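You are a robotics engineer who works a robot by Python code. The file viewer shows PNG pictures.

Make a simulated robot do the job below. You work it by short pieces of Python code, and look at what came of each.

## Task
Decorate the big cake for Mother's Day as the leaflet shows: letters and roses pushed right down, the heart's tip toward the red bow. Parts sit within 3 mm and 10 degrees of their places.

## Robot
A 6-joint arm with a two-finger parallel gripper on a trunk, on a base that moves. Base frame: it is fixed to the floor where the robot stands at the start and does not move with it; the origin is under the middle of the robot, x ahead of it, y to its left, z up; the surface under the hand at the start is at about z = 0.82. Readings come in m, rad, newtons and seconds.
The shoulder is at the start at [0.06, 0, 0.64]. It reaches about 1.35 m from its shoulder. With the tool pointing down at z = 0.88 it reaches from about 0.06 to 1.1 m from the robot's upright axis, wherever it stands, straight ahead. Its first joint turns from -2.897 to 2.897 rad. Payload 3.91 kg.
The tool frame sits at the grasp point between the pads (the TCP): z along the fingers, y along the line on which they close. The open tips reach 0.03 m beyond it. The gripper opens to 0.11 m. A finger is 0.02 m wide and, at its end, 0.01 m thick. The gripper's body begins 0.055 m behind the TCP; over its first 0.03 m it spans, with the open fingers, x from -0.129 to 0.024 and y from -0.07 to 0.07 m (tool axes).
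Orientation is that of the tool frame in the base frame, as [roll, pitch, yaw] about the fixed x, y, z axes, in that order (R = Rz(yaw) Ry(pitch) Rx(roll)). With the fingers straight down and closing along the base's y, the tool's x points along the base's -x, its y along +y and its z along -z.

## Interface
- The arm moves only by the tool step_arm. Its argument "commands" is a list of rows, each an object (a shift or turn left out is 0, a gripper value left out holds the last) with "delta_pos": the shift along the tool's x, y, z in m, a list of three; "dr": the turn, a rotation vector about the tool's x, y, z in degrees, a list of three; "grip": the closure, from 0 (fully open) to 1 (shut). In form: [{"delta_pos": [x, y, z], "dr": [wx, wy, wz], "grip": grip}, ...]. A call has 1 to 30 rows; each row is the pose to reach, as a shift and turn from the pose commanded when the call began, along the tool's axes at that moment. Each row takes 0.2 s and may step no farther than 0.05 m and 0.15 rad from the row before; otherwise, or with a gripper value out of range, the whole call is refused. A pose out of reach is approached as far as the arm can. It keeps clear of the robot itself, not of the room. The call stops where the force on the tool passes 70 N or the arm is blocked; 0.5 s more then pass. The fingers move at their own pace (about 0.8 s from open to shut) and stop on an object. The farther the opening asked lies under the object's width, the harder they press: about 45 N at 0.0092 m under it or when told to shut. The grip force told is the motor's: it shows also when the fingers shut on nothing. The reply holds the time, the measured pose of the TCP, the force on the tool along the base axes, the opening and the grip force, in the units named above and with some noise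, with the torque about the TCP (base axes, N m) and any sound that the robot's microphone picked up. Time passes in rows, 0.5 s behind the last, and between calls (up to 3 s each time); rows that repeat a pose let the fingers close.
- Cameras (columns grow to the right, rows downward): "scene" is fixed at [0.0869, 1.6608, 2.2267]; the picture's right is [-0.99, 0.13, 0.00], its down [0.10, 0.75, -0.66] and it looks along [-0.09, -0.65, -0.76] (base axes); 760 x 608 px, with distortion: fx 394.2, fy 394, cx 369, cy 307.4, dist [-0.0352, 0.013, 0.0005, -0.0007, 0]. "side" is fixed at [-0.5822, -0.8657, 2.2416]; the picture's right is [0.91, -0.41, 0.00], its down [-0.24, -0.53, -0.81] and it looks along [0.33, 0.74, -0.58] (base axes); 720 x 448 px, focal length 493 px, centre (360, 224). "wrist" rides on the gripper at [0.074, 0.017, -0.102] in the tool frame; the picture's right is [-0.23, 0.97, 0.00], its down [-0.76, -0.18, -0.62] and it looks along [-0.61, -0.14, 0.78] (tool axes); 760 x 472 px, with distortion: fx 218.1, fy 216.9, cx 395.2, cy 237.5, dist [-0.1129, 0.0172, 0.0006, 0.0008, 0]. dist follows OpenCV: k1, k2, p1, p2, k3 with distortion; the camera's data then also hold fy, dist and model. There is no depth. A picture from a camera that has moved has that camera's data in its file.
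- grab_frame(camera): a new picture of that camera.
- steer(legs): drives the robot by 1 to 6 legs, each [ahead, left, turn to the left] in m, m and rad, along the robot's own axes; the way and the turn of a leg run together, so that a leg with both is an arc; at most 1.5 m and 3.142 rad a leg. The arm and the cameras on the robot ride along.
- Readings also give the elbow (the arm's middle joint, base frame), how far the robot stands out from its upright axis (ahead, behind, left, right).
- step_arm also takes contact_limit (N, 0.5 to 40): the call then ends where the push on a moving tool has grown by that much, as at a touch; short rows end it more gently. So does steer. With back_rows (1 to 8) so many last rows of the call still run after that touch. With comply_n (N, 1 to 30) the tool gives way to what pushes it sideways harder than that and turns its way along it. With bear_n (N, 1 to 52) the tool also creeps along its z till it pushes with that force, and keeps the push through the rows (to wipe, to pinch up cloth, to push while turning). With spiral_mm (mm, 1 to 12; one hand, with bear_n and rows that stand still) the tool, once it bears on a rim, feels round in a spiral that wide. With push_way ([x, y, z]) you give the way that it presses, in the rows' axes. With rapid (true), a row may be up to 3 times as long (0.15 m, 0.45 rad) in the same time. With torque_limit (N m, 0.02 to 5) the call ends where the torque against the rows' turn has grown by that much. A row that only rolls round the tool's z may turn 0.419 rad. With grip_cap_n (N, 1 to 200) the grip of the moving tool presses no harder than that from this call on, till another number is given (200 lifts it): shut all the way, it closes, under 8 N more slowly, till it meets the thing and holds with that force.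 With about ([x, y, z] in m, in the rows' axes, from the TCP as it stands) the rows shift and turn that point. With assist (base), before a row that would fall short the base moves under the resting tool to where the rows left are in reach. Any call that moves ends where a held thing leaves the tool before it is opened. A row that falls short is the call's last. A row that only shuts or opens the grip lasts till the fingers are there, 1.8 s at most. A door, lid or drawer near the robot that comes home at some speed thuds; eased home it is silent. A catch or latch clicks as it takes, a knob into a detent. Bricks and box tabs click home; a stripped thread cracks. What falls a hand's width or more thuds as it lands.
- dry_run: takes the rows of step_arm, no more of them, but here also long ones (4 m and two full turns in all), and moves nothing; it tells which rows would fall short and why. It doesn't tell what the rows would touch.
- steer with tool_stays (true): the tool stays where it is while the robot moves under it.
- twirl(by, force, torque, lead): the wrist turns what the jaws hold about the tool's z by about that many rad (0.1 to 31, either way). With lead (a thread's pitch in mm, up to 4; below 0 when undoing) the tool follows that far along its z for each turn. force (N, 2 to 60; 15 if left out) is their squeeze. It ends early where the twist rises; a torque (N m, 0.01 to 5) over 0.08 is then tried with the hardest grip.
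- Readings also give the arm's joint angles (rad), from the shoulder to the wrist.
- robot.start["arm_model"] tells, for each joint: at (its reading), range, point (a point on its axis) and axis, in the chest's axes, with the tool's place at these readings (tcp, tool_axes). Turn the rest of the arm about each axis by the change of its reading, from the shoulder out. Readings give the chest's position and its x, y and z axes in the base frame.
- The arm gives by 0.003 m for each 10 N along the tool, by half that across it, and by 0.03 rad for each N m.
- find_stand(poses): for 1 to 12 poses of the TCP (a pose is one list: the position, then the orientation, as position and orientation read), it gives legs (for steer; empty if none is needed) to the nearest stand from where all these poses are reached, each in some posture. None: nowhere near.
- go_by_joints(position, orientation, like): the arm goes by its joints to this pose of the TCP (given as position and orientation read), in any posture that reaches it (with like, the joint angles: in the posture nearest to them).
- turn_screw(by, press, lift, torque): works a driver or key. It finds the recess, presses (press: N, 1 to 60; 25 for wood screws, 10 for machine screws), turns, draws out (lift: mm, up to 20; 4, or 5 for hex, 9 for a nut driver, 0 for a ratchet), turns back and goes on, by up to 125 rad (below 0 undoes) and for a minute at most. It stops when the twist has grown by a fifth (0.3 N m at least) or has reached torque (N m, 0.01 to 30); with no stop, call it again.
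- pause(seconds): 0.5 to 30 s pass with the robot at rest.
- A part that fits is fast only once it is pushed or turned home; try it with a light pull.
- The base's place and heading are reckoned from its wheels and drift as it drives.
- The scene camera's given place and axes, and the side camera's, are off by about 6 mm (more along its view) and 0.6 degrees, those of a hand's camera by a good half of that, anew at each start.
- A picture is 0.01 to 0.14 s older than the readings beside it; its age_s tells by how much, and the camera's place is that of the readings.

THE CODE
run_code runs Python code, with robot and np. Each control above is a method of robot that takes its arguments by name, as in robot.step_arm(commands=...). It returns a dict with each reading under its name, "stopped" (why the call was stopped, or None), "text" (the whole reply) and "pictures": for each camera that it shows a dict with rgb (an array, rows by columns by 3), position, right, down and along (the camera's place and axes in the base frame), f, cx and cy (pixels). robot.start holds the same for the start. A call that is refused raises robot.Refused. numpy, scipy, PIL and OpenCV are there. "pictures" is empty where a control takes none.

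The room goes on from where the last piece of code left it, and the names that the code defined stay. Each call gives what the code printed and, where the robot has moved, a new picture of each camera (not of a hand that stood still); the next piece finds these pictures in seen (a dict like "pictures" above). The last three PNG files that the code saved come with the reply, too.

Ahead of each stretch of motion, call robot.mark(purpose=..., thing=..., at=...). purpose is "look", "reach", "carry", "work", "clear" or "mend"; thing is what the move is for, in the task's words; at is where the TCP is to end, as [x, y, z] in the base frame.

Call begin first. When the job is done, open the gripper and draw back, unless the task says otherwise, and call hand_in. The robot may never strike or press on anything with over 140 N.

Request:
begin()

```text
The code runs in /workdir/runs/start0.
clock: 0.0
position: [0.7005, 0.0328, 1.1894]
orientation: [3.142, -0.001, 3.14]
force: [-0.6, 0.1, -0.9]
torque: [0.0, -0.01, -0.04]
opening: 0.11
grip_force: 0.2
joint angles: [-0.051, 0.119, 0.0, 1.211, 0.0, 1.808, 0.051]
elbow: [0.1744, 0.0043, 1.2212]
robot x, y, heading: [-0.0014, -0.0029, -0.001]
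stands out: [0.832, 0.305, 0.305, 0.305]
chest position: [0.0614, 0.0006, 0.6399]
chest axes: [[1.0, 0.0, -0.0035], [0.0, 1.0, -0.0001], [0.0035, 0.0001, 1.0]]
at 0 s; pictures: scene, wrist, side
```

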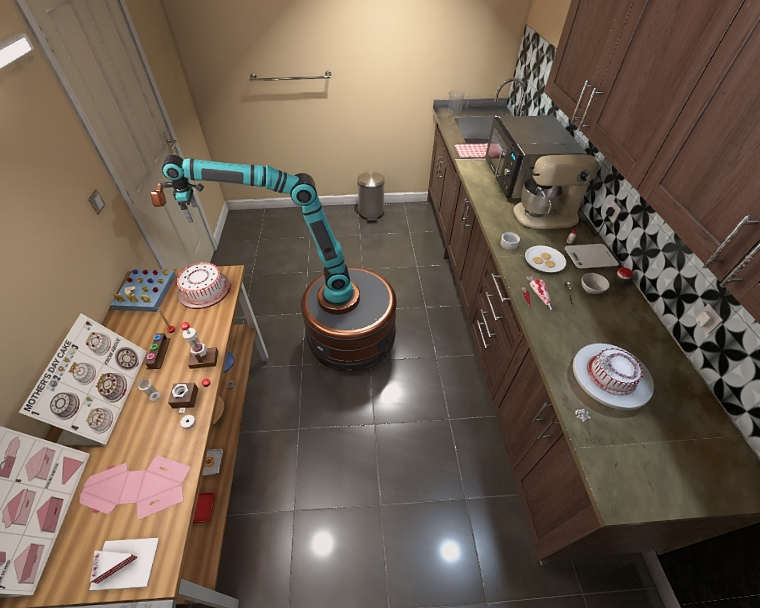

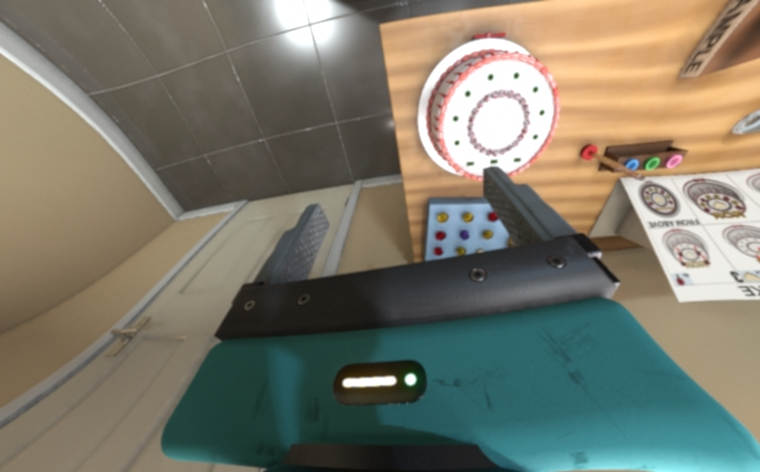

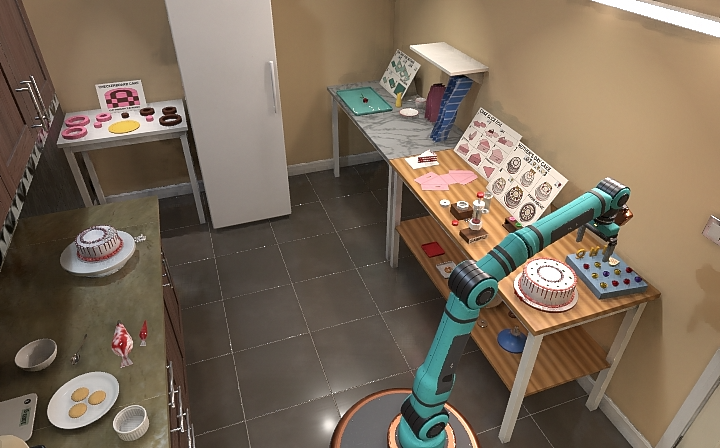

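```python
from PIL import Image
import cv2
print(robot.start.keys())
print(robot.start['arm_model'])
P=robot.start['pictures']
for k,v in P.items():
    print(k,{a:b for a,b in v.items() if a!='rgb'})
def crop(p,box,s,name):
    im=Image.fromarray(np.asarray(p['rgb'] if isinstance(p,dict) else p).astype(np.uint8)).crop(box)
    im=im.resize((int(im.width*s),int(im.height*s)),Image.BICUBIC); im.save(name)
crop(P['scene'],(10,300,170,460),7,'a.png')
crop(P['scene'],(100,245,250,335),8,'b.png')
crop(P['side'],(480,130,670,320),6,'c.png')
```

```text
dict_keys(['stopped', 'text', 'clock', 'position', 'orientation', 'force', 'torque', 'opening', 'grip_force', 'joint angles', 'elbow', 'robot x, y, heading', 'stands out', 'chest position', 'chest axes', 'pictures', 'arm_model'])
{'at': [-0.05027, 0.11921, 0.0, 1.21196, -0.00017, 1.80799, 0.05027], 'range': [[-2.86234, 2.86234], [-1.46608, 2.05949], [0.0, 0.0], [0.03491, 2.56563], [-2.86234, 2.86234], [-2.00713, 2.00713], [-3.00197, 3.00197]], 'point': [[-0.0017, -0.0001, -0.1493], [-0.0023, -0.0001, 0.0007], [0.0182, 0.001, 0.1774], [0.1119, 0.0057, 0.5842], [0.2705, 0.0137, 0.6713], [0.6312, 0.0318, 0.7609], [0.6316, 0.0318, 0.6909]], 'axis': [[0.0035, 0.0001, -1.0], [-0.0502, 0.9987, 0.0], [0.0, 0.0, 0.0], [-0.0502, 0.9987, 0.0], [0.9693, 0.0488, 0.2408], [-0.0502, 0.9987, -0.0003], [0.006, 0.0, -1.0]], 'slides': [False, False, False, False, False, False, False], 'tcp': [0.6324, 0.0318, 0.5559], 'tool_axes': [[-1.0, 0.0, -0.006], [0.0, 1.0, 0.0], [0.006, 0.0, -1.0]]}
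scene {'position': array([0.0869, 1.6608, 2.2267]), 'right': array([-0.9915,  0.1298,  0.    ]), 'down': array([ 0.098 ,  0.7487, -0.6556]), 'along': array([-0.0851, -0.6501, -0.7551]), 'f': 394.2, 'cx': 369.0, 'cy': 307.4, 'fy': 394.0, 'dist': array([-0.0352,  0.013 ,  0.0005, -0.0007,  0.    ]), 'model': 'radial', 'age_s': 0.042}
wrist {'position': array([0.627 , 0.0499, 1.2917]), 'right': array([ 2.280e-01,  9.736e-01, -1.000e-04]), 'down': array([ 0.7625, -0.1784,  0.6219]), 'along': array([ 0.6056, -0.1419, -0.7831]), 'f': 218.1, 'cx': 395.2, 'cy': 237.5, 'fy': 216.9, 'dist': array([-0.1129,  0.0172,  0.0006,  0.0008,  0.    ]), 'model': 'radial', 'age_s': 0.047}
side {'position': array([-0.5822, -0.8657,  2.2416]), 'right': array([ 0.9115, -0.4113,  0.    ]), 'down': array([-0.2394, -0.5304, -0.8132]), 'along': array([ 0.3345,  0.7412, -0.582 ]), 'f': 493.0, 'cx': 360.0, 'cy': 224.0, 'age_s': 0.028}
at 0 s; pictures: a.png, b.png, c.png
```

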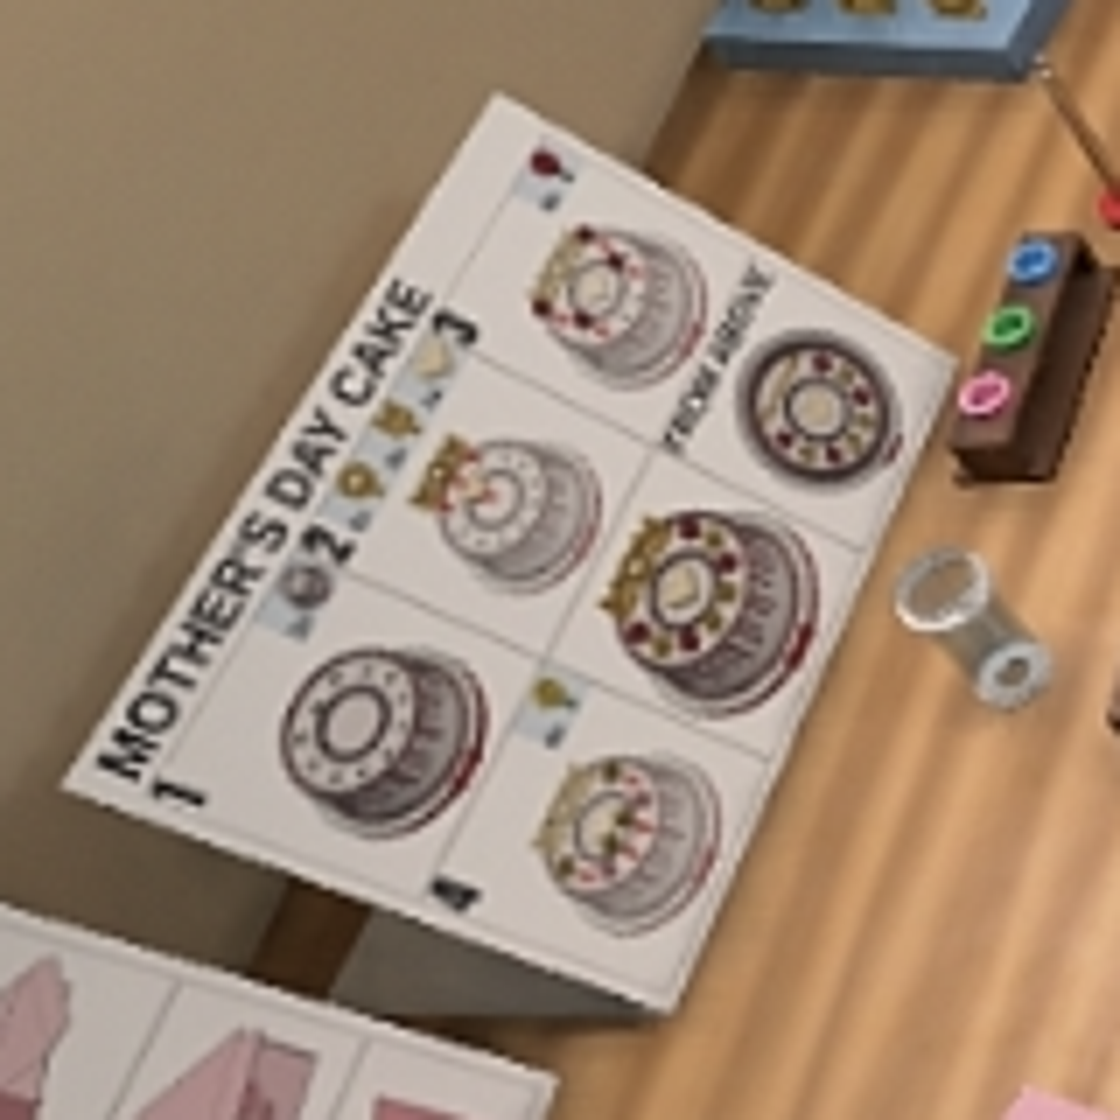

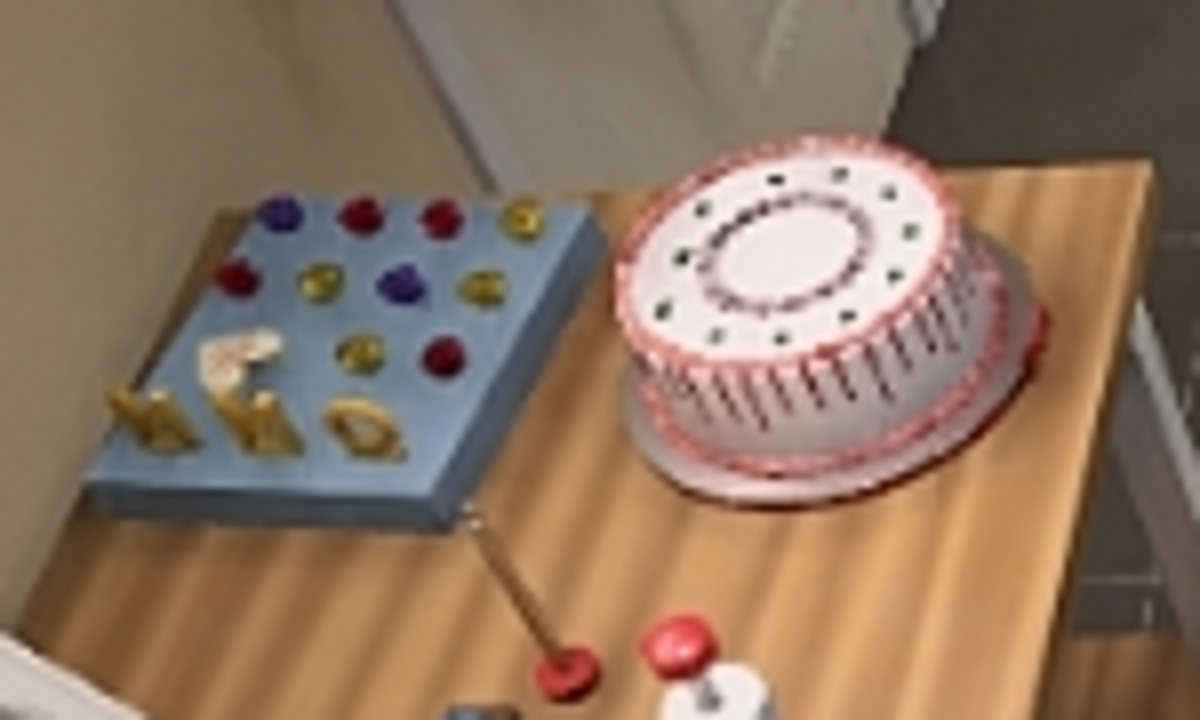

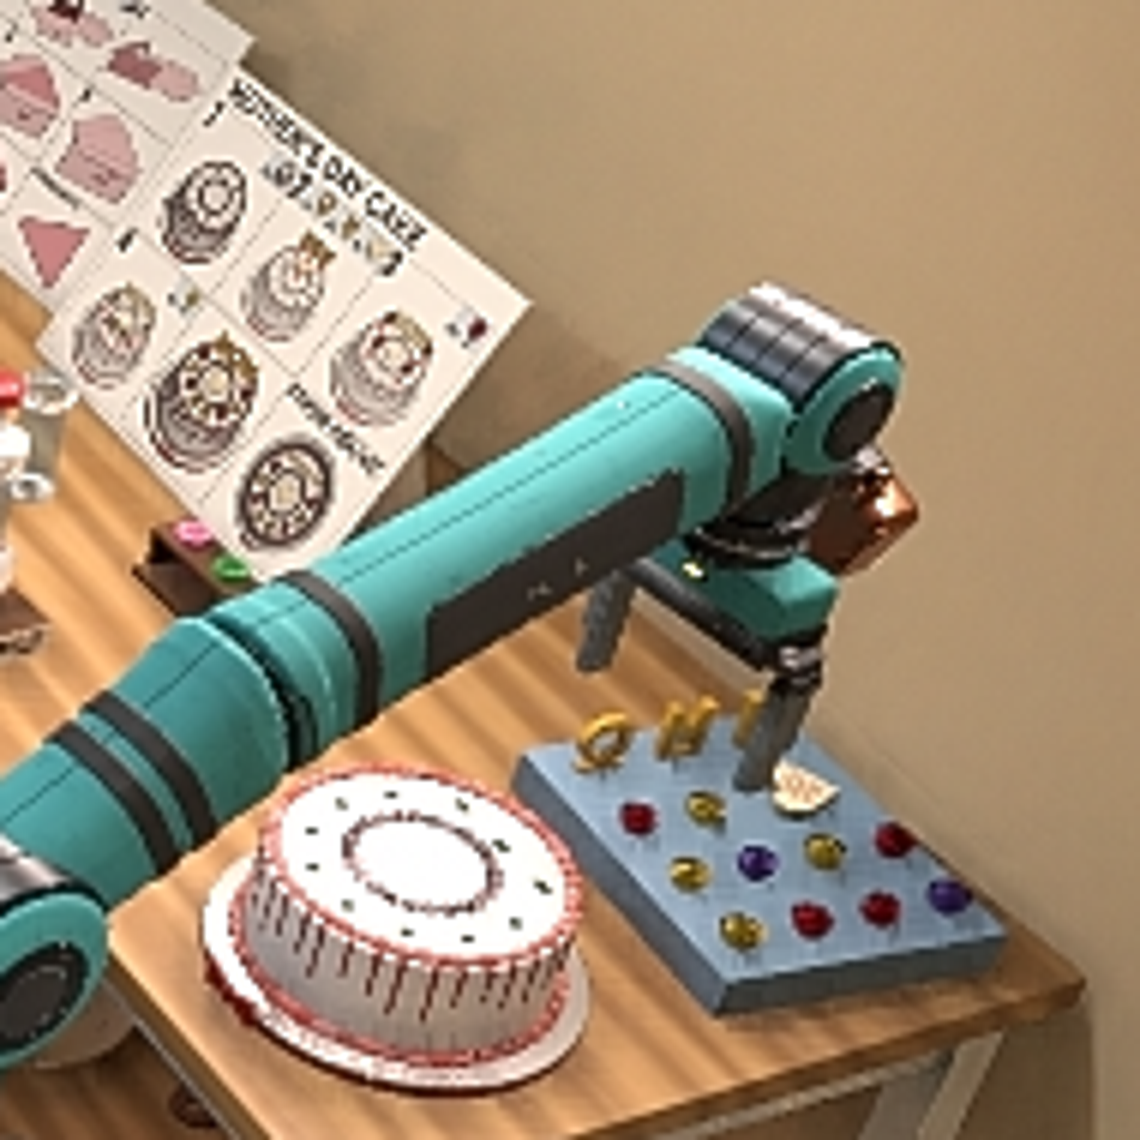

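```python
from scipy.spatial.transform import Rotation as Rot
def KD(p):
    K=np.array([[p['f'],0,p['cx']],[0,p.get('fy',p['f']),p['cy']],[0,0,1.]])
    D=np.array(p.get('dist',np.zeros(5)),float)
    return K,D
def Rc(p):
    R=np.array([p['right'],p['down'],p['along']],float)
    u,s,vt=np.linalg.svd(R); return u@vt
def proj(p,X):
    X=np.asarray(X,float); sh=X.shape[:-1]; X=X.reshape(-1,3)
    K,D=KD(p); c=(X-p['position'])@Rc(p).T
    x=c[:,0]/c[:,2]; y=c[:,1]/c[:,2]; r2=x*x+y*y
    k=1+D[0]*r2+D[1]*r2**2+D[4]*r2**3
    xd=x*k+2*D[2]*x*y+D[3]*(r2+2*x*x); yd=y*k+D[2]*(r2+2*y*y)+2*D[3]*x*y
    return np.stack([K[0,0]*xd+K[0,2],K[1,1]*yd+K[1,2]],-1).reshape(sh+(2,))
def ray(p,uv):
    K,D=KD(p); uv=np.asarray(uv,float); sh=uv.shape[:-1]
    n=cv2.undistortPointsIter(uv.reshape(-1,1,2),K,D,None,None,(cv2.TERM_CRITERIA_COUNT|cv2.TERM_CRITERIA_EPS,100,1e-10)).reshape(-1,2)
    d=np.c_[n,np.ones(len(n))]@Rc(p); d/=np.linalg.norm(d,axis=1)[:,None]
    return d.reshape(sh+(3,))
def onz(p,uv,z):
    d=ray(p,uv); t=(z-p['position'][2])/d[...,2]
    return p['position']+d*t[...,None]
def tri(obs):
    A=np.zeros((3,3));b=np.zeros(3)
    for p,uv in obs:
        d=ray(p,uv); M=np.eye(3)-np.outer(d,d); A+=M; b+=M@p['position']
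    X=np.linalg.solve(A,b)
    return X,[np.round(proj(p,X)-uv,1) for p,uv in obs]
def avg(cam,n=8):
    fr=[robot.grab_frame(camera=cam) for i in range(n)]
    ps=[f['pictures'][cam] for f in fr]
    p=dict(ps[-1]); p['rgb']=np.mean([q['rgb'].astype(float) for q in ps],0)
    for k in ['position','right','down','along']: p[k]=np.mean([q[k] for q in ps],0)
    return p
r=robot.grab_frame(camera='wrist'); print(r.keys(), r['text'])
S0=avg('scene',12); D0=avg('side',12); W0=avg('wrist',12)
def rect(p,q,w,h,name):
    H=cv2.getPerspectiveTransform(np.float32(q),np.float32([[0,0],[w,0],[w,h],[0,h]]))
    im=cv2.warpPerspective(p['rgb'].astype(np.float32),H,(w,h),flags=cv2.INTER_LANCZOS4)
    Image.fromarray(np.clip(im,0,255).astype(np.uint8)).save(name)
q=np.array([[60,785],[497,92],[958,360],[675,1010]])/7+[10,300]-0.5
rect(S0,q,1500,1100,'a.png')
q=np.array([[238,65],[530,303],[280,600],[35,345]])/6+[480,130]-0.5
rect(D0,q,1500,1100,'b.png')
crop(W0,(400,20,760,310),4,'c.png')
print(robot.grab_frame(camera='wrist')['text'])
```

```text
dict_keys(['stopped', 'text', 'taken', 'pictures']) taken
taken
at 0 s; pictures: a.png, b.png, c.png
```

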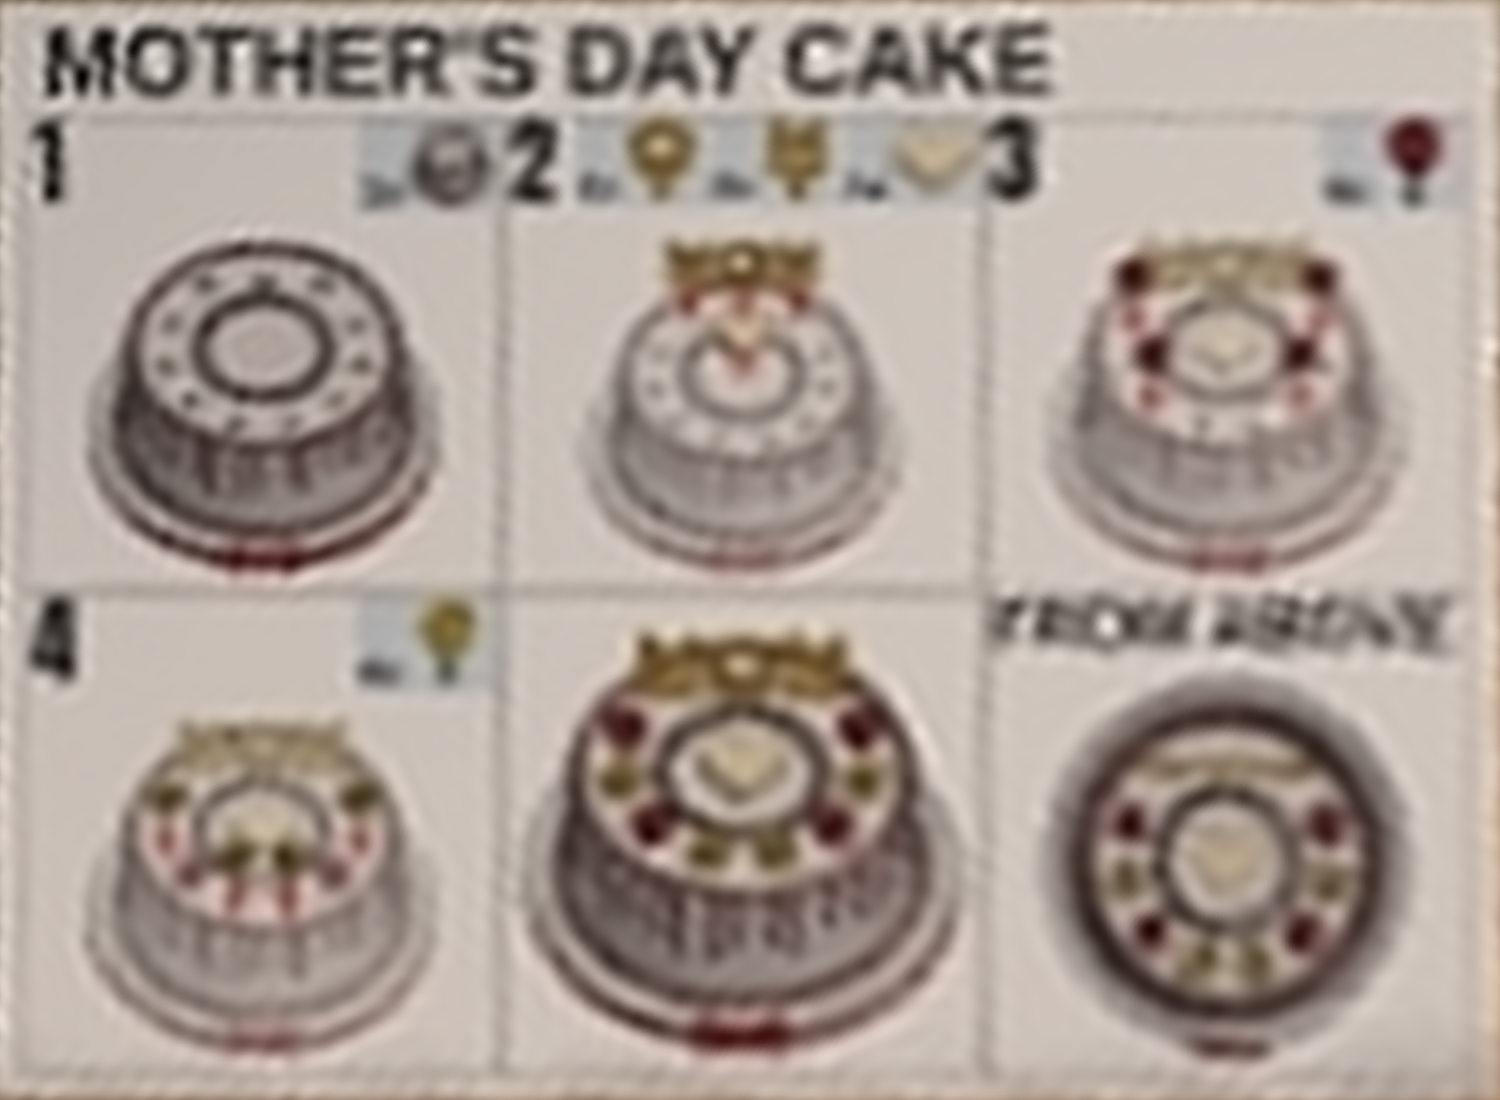

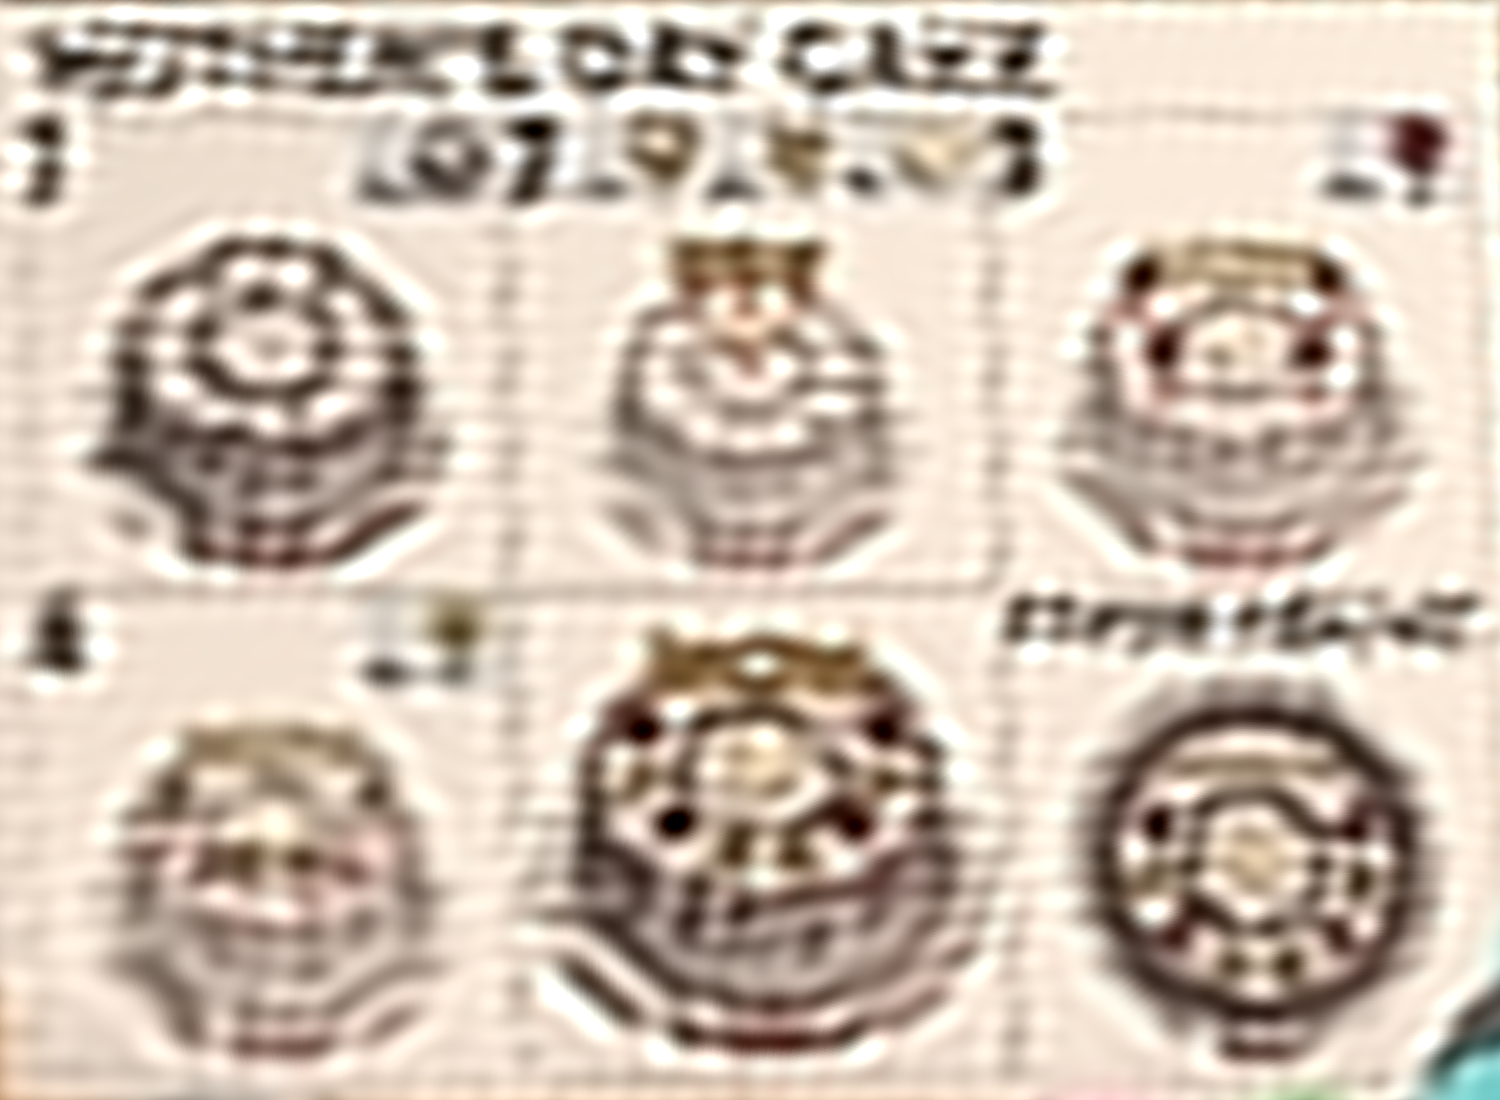

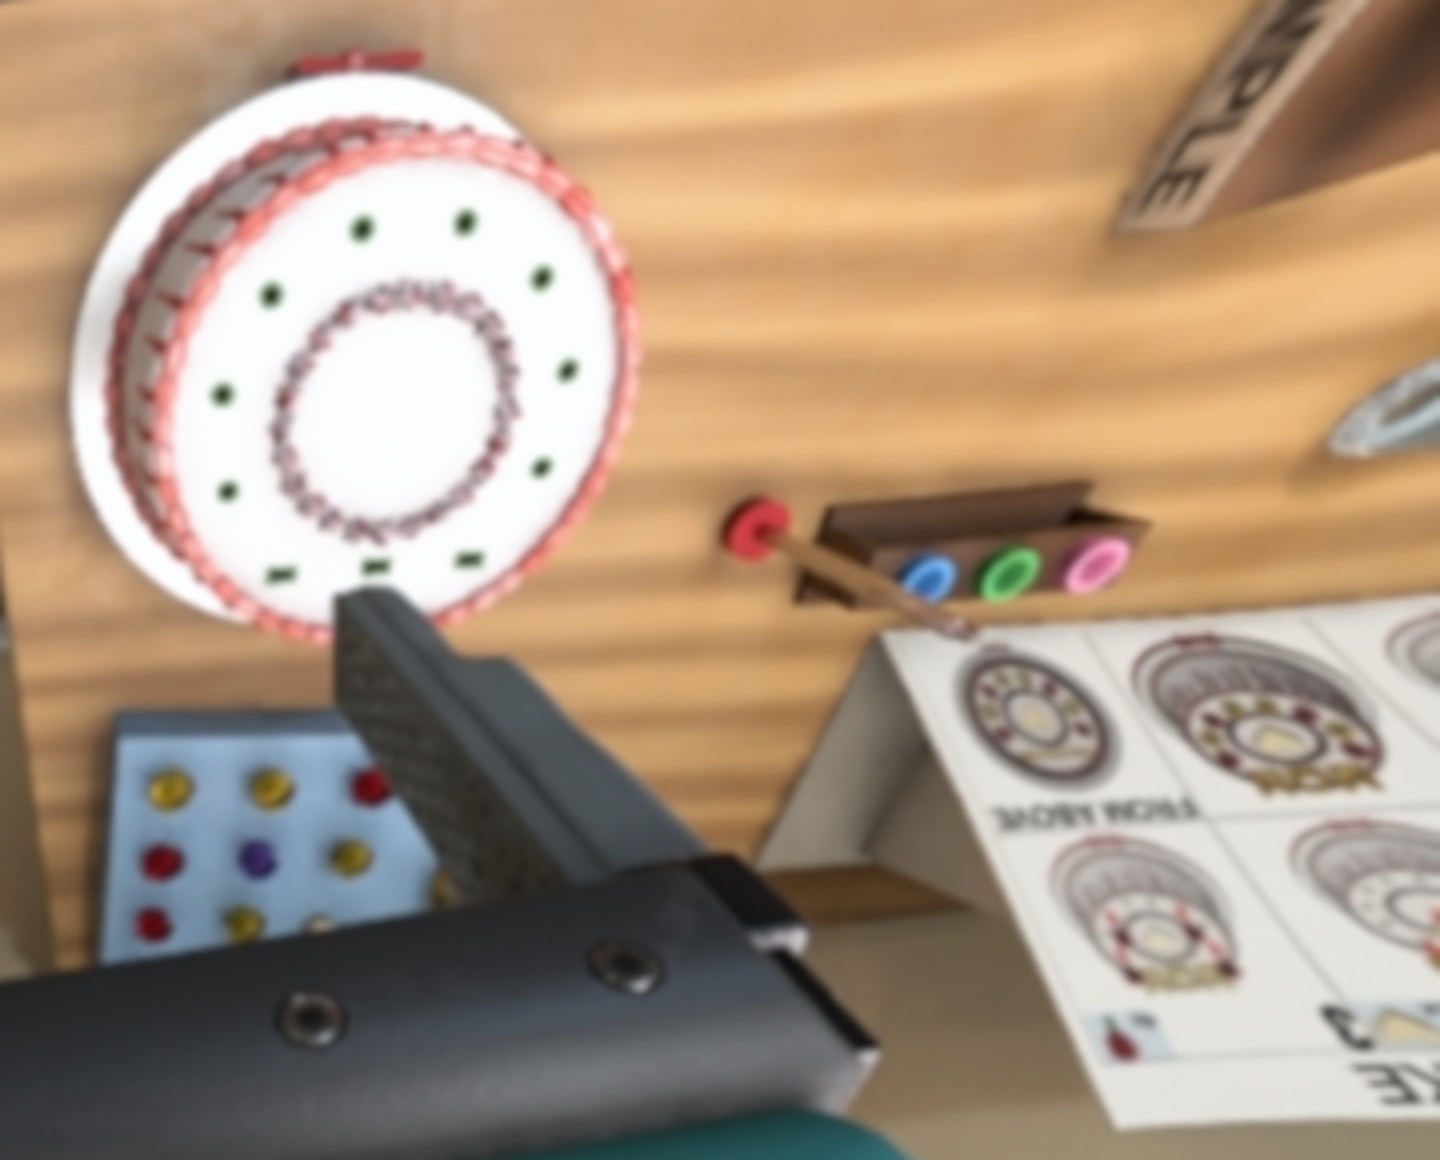

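```python
def gridcrop(p,box,s,name,step=10,pts=None,gain=1.0):
    a=np.clip(np.asarray(p['rgb'],float)*gain,0,255).astype(np.uint8)
    x0,y0,x1,y1=box
    im=np.array(Image.fromarray(a).crop(box).resize((int((x1-x0)*s),int((y1-y0)*s)),Image.BICUBIC))
    for x in range((x0//step+1)*step,x1,step):
        X=int((x-x0+0.5)*s); cv2.line(im,(X,0),(X,8),(0,255,0),1); cv2.putText(im,str(x),(X-14,22),0,0.45,(0,160,0),1)
    for y in range((y0//step+1)*step,y1,step):
        Y=int((y-y0+0.5)*s); cv2.line(im,(0,Y),(8,Y),(0,255,0),1); cv2.putText(im,str(y),(10,Y+5),0,0.45,(0,160,0),1)
    if pts is not None:
        for u,v in np.asarray(pts).reshape(-1,2):
            cv2.circle(im,(int(round((u-x0+0.5)*s)),int(round((v-y0+0.5)*s))),2,(0,255,255),-1)
    Image.fromarray(im).save(name)
def darkc(p,uv,r=3):
    g=p['rgb'].astype(float)[...,0]
    u,v=uv
    for it in range(3):
        ui,vi=int(round(u)),int(round(v))
        w=g[vi-r:vi+r+1,ui-r:ui+r+1]; bg=np.percentile(w,75)
        d=np.clip(bg-w-0.12*(bg-w.min()),0,None); yy,xx=np.mgrid[vi-r:vi+r+1,ui-r:ui+r+1]
        d=d*((xx-u)**2+(yy-v)**2<=(r+0.3)**2)
        u,v=(d*xx).sum()/d.sum(),(d*yy).sum()/d.sum()
    return np.array([u,v])
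# order: roses from +y back ... round the front ... to -y back ; slots +y, mid, -y
w=np.array([[541,467],[568,371],[542,278],[465,222],[363,229],[271,295],[223,395],[228,491],[469,560],[376,567],[282,574]])/4+[400,20]-0.5
s=np.array([[716,335],[781,338],[848,316],[895,275],[910,231],[889,193],[840,174],[776,180],[663,311],[682,257],[703,209]])/8+[100,245]-0.5
d=np.array([[391,794],[342,805],[311,831],[313,868],[347,905],[407,932],[467,938],[516,923],[463,805],[502,846],[543,887]])/6+[480,130]-0.5
w0=np.array([darkc(W0,x,4 if i<8 else 5) for i,x in enumerate(w)]); s0=np.array([darkc(S0,x,2) for x in s]); d0=np.array([darkc(D0,x,2) for x in d])
print(np.round(np.c_[w0-w,s0-s,d0-d],1))
np.set_printoptions(precision=4,suppress=True,linewidth=160)
for i in range(11):
    print(tri([(W0,w0[i]),(S0,s0[i]),(D0,d0[i])]), tri([(S0,s0[i]),(D0,d0[i])])[0])
gridcrop(S0,(105,260,185,320),16,'a.png',5)
gridcrop(D0,(560,235,655,305),14,'b.png',5)
gridcrop(S0,(135,145,235,235),10,'c.png',10)
```

```text
[[ 0.2  0.3  0.1  0.2 -0.   0.2]
 [-0.  -0.   0.1  0.  -0.1 -0.1]
 [ 0.   0.1 -0.   0.1  0.1  0. ]
 [ 0.1  0.2 -0.   0.1 -0.1 -0.2]
 [-0.1  0.1  0.1  0.1  0.1  0.1]
 [ 0.1  0.1  0.   0.1  0.1  0.1]
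 [-0.1 -0.  -0.   0.1  0.1  0.2]
 [ 0.   0.2  0.   0.1 -0.1  0.1]
 [ 0.1  0.   0.1 -0.1 -0.1  0.1]
 [-0.1  0.9  0.2 -0.  -0.3  0.1]
 [-0.3  0.3 -0.1 -0.  -0.   0.1]]
(array([0.7681, 0.2702, 0.9   ]), [array([-1. ,  3.1]), array([-1.6, -1.3]), array([-3.2,  1.3])]) [0.7719 0.2689 0.8987]
(array([0.7288, 0.2769, 0.9005]), [array([-1.4,  3.9]), array([-1.5, -1.4]), array([-3.4,  1.2])]) [0.7334 0.2755 0.8984]
(array([0.6917, 0.2631, 0.9001]), [array([-1.1,  4.7]), array([-1.3, -1.4]), array([-3.3,  1.1])]) [0.6968 0.2621 0.8978]
(array([0.6673, 0.232 , 0.9003]), [array([-0.1,  5. ]), array([-1.1, -1.4]), array([-3.2,  1.3])]) [0.6725 0.232  0.8983]
(array([0.6634, 0.1922, 0.8991]), [array([0.3, 5.2]), array([-1.1, -1.5]), array([-3.3,  1.4])]) [0.6689 0.1924 0.8971]
(array([0.6811, 0.1552, 0.8986]), [array([0.3, 5.3]), array([-1. , -1.5]), array([-3.5,  1.4])]) [0.6869 0.1551 0.8965]
(array([0.7145, 0.1335, 0.8976]), [array([0.7, 4.4]), array([-1.1, -1.4]), array([-3.2,  1.6])]) [0.7195 0.1339 0.8965]
(array([0.7548, 0.1325, 0.8964]), [array([0.6, 3.6]), array([-1.3, -1.3]), array([-3.2,  1.8])]) [0.759  0.1328 0.896 ]
(array([0.806 , 0.2411, 0.8979]), [array([-0.7,  2.6]), array([-1.8, -1.3]), array([-3.3,  1.5])]) [0.8092 0.24   0.8971]
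(array([0.8016, 0.1967, 0.8979]), [array([-0.4,  2. ]), array([-1.7, -1.2]), array([-2.9,  1.4])]) [0.8039 0.196  0.8975]
(array([0.7975, 0.1529, 0.8965]), [array([-0.1,  3. ]), array([-1.5, -1.2]), array([-3.2,  1.6])]) [0.8009 0.1522 0.8962]
at 0 s; pictures: a.png, b.png, c.png
```

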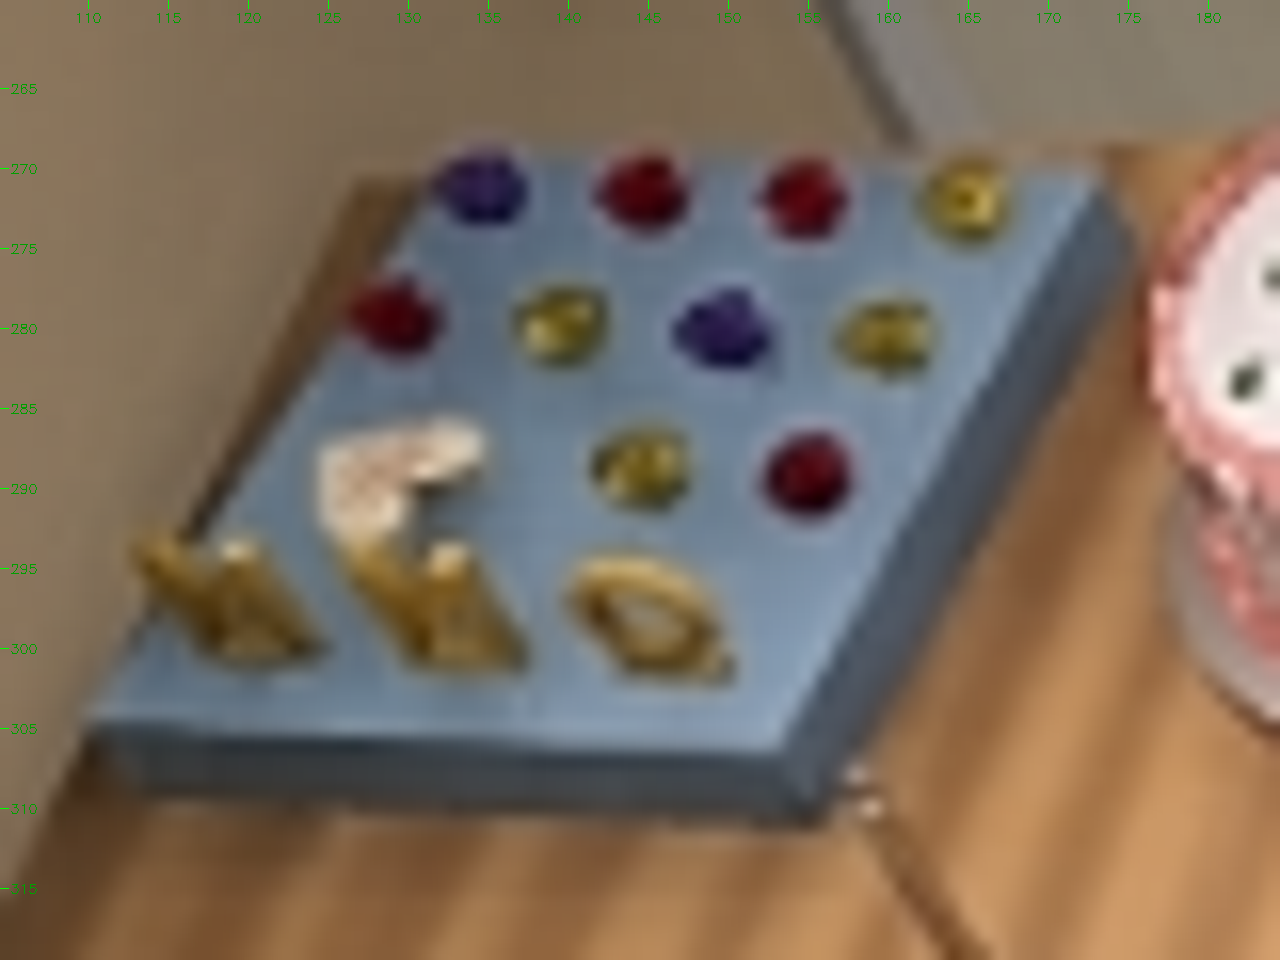

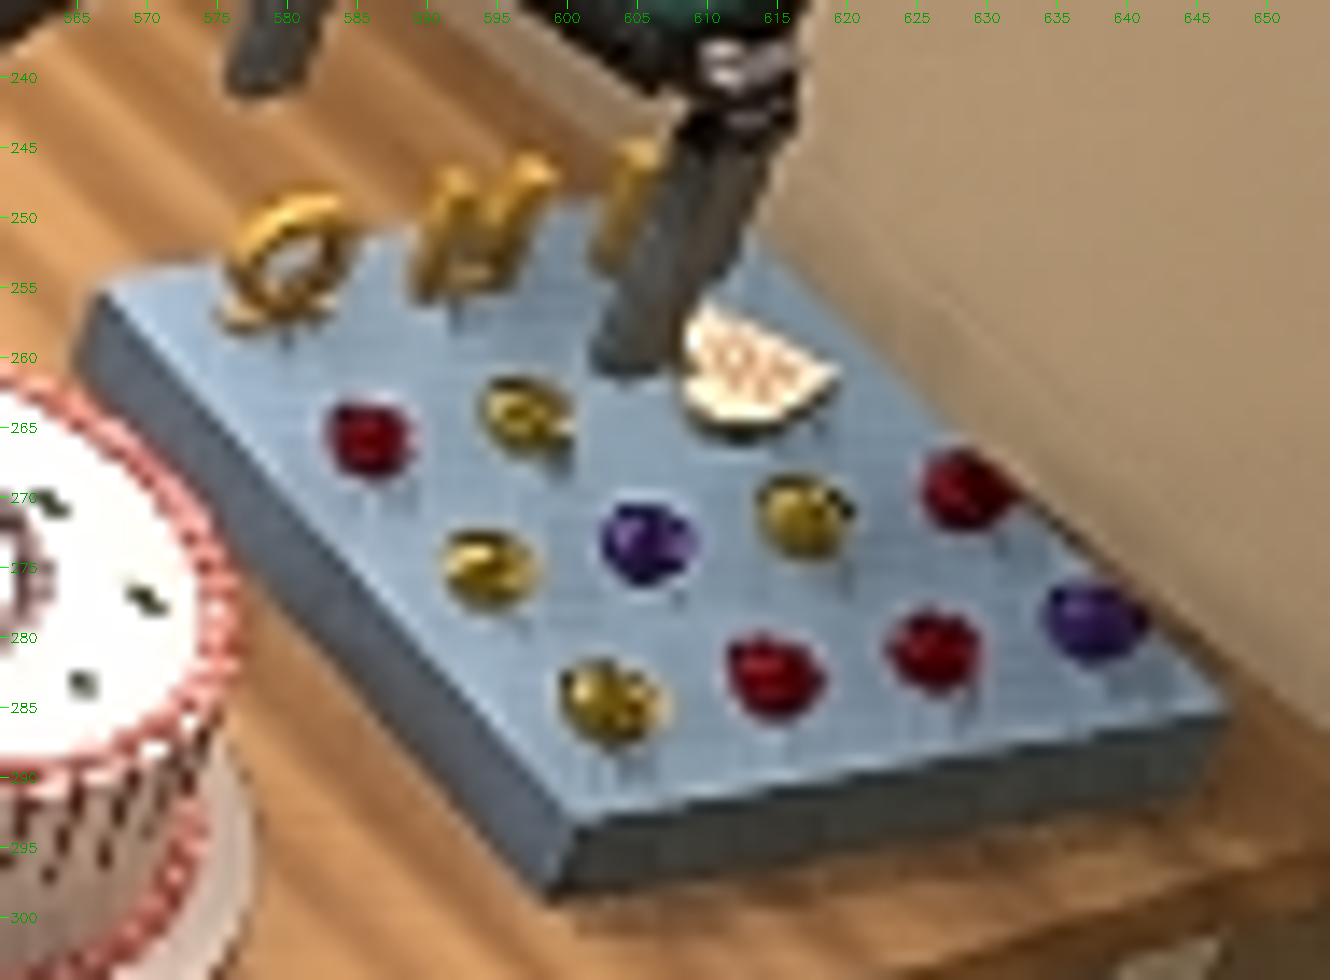

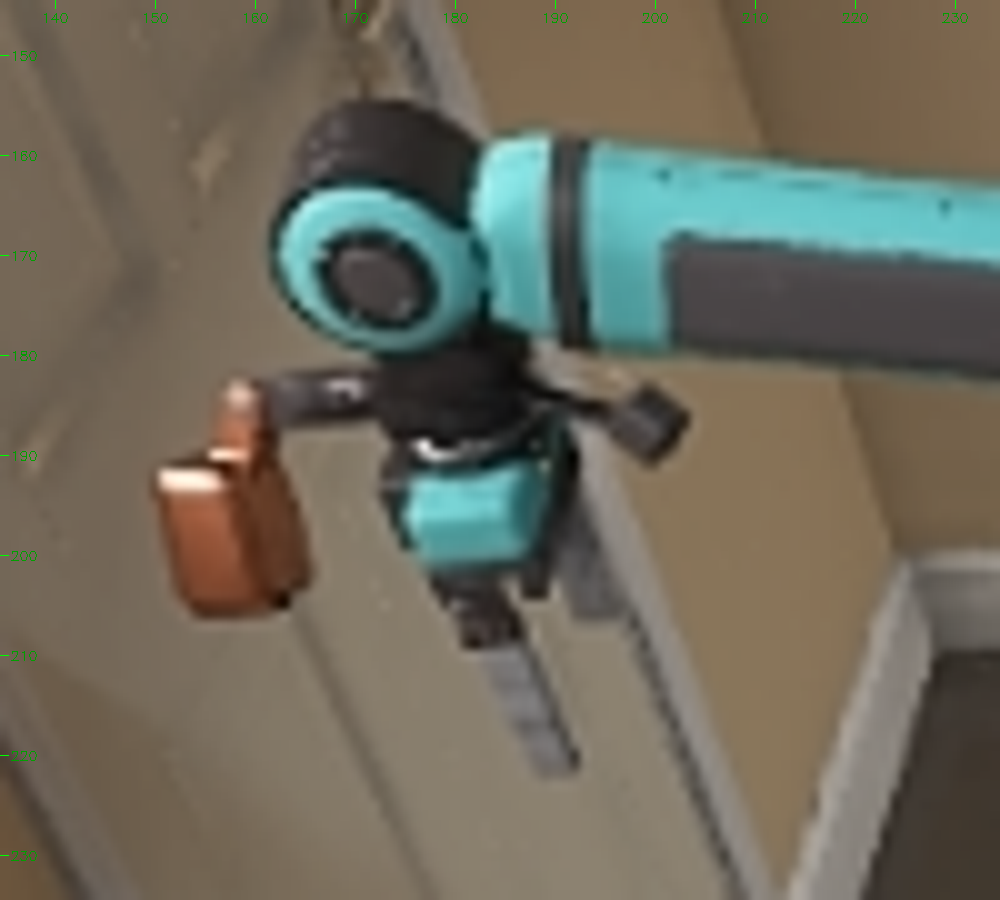

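```python
sa=lambda *a: np.array(a,float)/16+[105,260]-0.5
da=lambda *a: np.array(a,float)/14+[560,235]-0.5
items={
'Y1':(sa(965,200),da(610,702)),'R2':(sa(805,200),da(773,676)),'R3':(sa(643,193),da(934,651)),'P2':(sa(483,190),da(1093,620)),
'Y2':(sa(886,338),da(489,569)),'P1':(sa(723,330),da(646,543)),'Y3':(sa(561,325),da(804,516)),'R4':(sa(396,318),da(967,489)),
'R1':(sa(808,477),da(369,439)),'Y4':(sa(641,468),da(525,416)),
'O':(sa(645,615),da(288,252)),'Otop':(sa(610,570),da(305,200)),'M1a':(sa(448,558),da(455,182)),'M1b':(sa(345,555),da(535,172)),'M2a':(sa(236,552),da(642,155)),
'heart':(sa(385,470),da(740,365)),
't_near_left':(sa(785,750),da(103,285)),'t_near_right':(sa(1100,178),da(580,818)),'t_far_right':(sa(445,150),da(1232,705))}
for k,(a,b) in items.items(): print(k,tri([(S0,a),(D0,b)]))
print('tray far left',onz(S0,sa(85,722),0.848))
# rod
print('rod base',tri([(W0,np.array([757,528])/4+[400,20]-.5),(S0,np.array([567,672])/8+[100,245]-.5)]))
print('rod top',tri([(W0,np.array([968,632])/4+[400,20]-.5),(S0,np.array([465,510])/8+[100,245]-.5)]))
print('leaflet top right',tri([(W0,np.array([1115,1128])/4+[400,20]-.5),(S0,np.array([497,92])/7+[10,300]-.5),(D0,np.array([530,303])/6+[480,130]-.5)]))
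print('leaflet bottom right',tri([(W0,np.array([882,632])/4+[400,20]-.5),(S0,np.array([958,360])/7+[10,300]-.5)]))
print('table corners',onz(D0,np.array([[1085,980]])/6+[480,130]-.5,0.82),onz(S0,np.array([[1150,160],[220,212]])/8+[100,245]-.5,0.82))
print('wall floor',onz(S0,np.array([[228,209],[216,250]]),0.0),onz(D0,np.array([[600,405],[640,445]]),0.0))
gridcrop(W0,(200,140,640,340),3,'a.png',20)
gridcrop(D0,(500,160,720,400),5,'b.png',20)
gridcrop(S0,(0,100,280,380),4,'c.png',20)
```

```text
Y1 (array([0.9382, 0.0957, 0.8513]), [array([-2.3, -1.3]), array([-2.6,  1.7])])
R2 (array([0.9918, 0.0854, 0.8492]), [array([-2.4, -1.4]), array([-2.8,  1.8])])
R3 (array([1.0449, 0.0741, 0.8485]), [array([-2.4, -1.4]), array([-2.7,  1.8])])
P2 (array([1.0981, 0.0643, 0.8483]), [array([-2.6, -1.5]), array([-2.9,  2. ])])
Y2 (array([0.951 , 0.155 , 0.8503]), [array([-2.4, -1.4]), array([-2.6,  1.7])])
P1 (array([1.0031, 0.1442, 0.8503]), [array([-2.4, -1.4]), array([-2.6,  1.7])])
Y3 (array([1.0559, 0.1336, 0.8498]), [array([-2.6, -1.5]), array([-2.7,  1.9])])
R4 (array([1.1101, 0.1221, 0.8496]), [array([-2.7, -1.6]), array([-2.9,  2. ])])
R1 (array([0.9617, 0.2146, 0.8513]), [array([-2.5, -1.4]), array([-2.6,  1.7])])
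Y4 (array([1.0142, 0.2032, 0.8509]), [array([-2.5, -1.4]), array([-2.6,  1.8])])
O (array([0.9888, 0.2818, 0.8662]), [array([-2.8, -1.5]), array([-2.6,  1.8])])
Otop (array([0.9899, 0.2824, 0.8864]), [array([-2.7, -1.5]), array([-2.6,  1.8])])
M1a (array([1.0399, 0.27  , 0.8859]), [array([-2.8, -1.5]), array([-2.6,  1.8])])
M1b (array([1.07  , 0.2648, 0.8849]), [array([-2.5, -1.4]), array([-2.3,  1.7])])
M2a (array([1.1054, 0.2569, 0.8844]), [array([-2.8, -1.6]), array([-2.6,  1.9])])
heart (array([1.0932, 0.1934, 0.8512]), [array([-2.6, -1.5]), array([-2.6,  1.8])])
t_near_left (array([0.9525, 0.3159, 0.8391]), [array([-2.9, -1.5]), array([-2.8,  1.9])])
t_near_right (array([0.9072, 0.0728, 0.836 ]), [array([-2.4, -1.4]), array([-2.9,  1.8])])
t_far_right (array([1.1232, 0.0295, 0.8351]), [array([-2.3, -1.4]), array([-2.6,  1.8])])
tray far left [1.1413 0.2974 0.848 ]
rod base (array([0.8449, 0.4547, 0.8168]), [array([-0.1, -1.1]), array([-0.6, -0.1])])
rod top (array([0.8459, 0.455 , 0.9592]), [array([-0.1, -1.5]), array([-0.7, -0.2])])
leaflet top right (array([1.0871, 0.538 , 1.0781]), [array([-4.3, -1.3]), array([-3.8, -2.5]), array([-3.3,  1.1])])
leaflet bottom right (array([0.9294, 0.5662, 0.8142]), [array([-0.2, -1.7]), array([-1.1, -0.2])])
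table corners [[ 1.1681 -0.0142  0.82  ]] [[0.5429 0.0687 0.82  ]
 [1.1433 0.0371 0.82  ]]
wall floor [[ 1.0184 -1.6774 -0.    ]
 [ 1.0577 -1.0775  0.    ]] [[ 1.1752  0.0157  0.    ]
 [ 1.1818 -0.2267  0.    ]]
at 0 s; pictures: a.png, b.png, c.png
```

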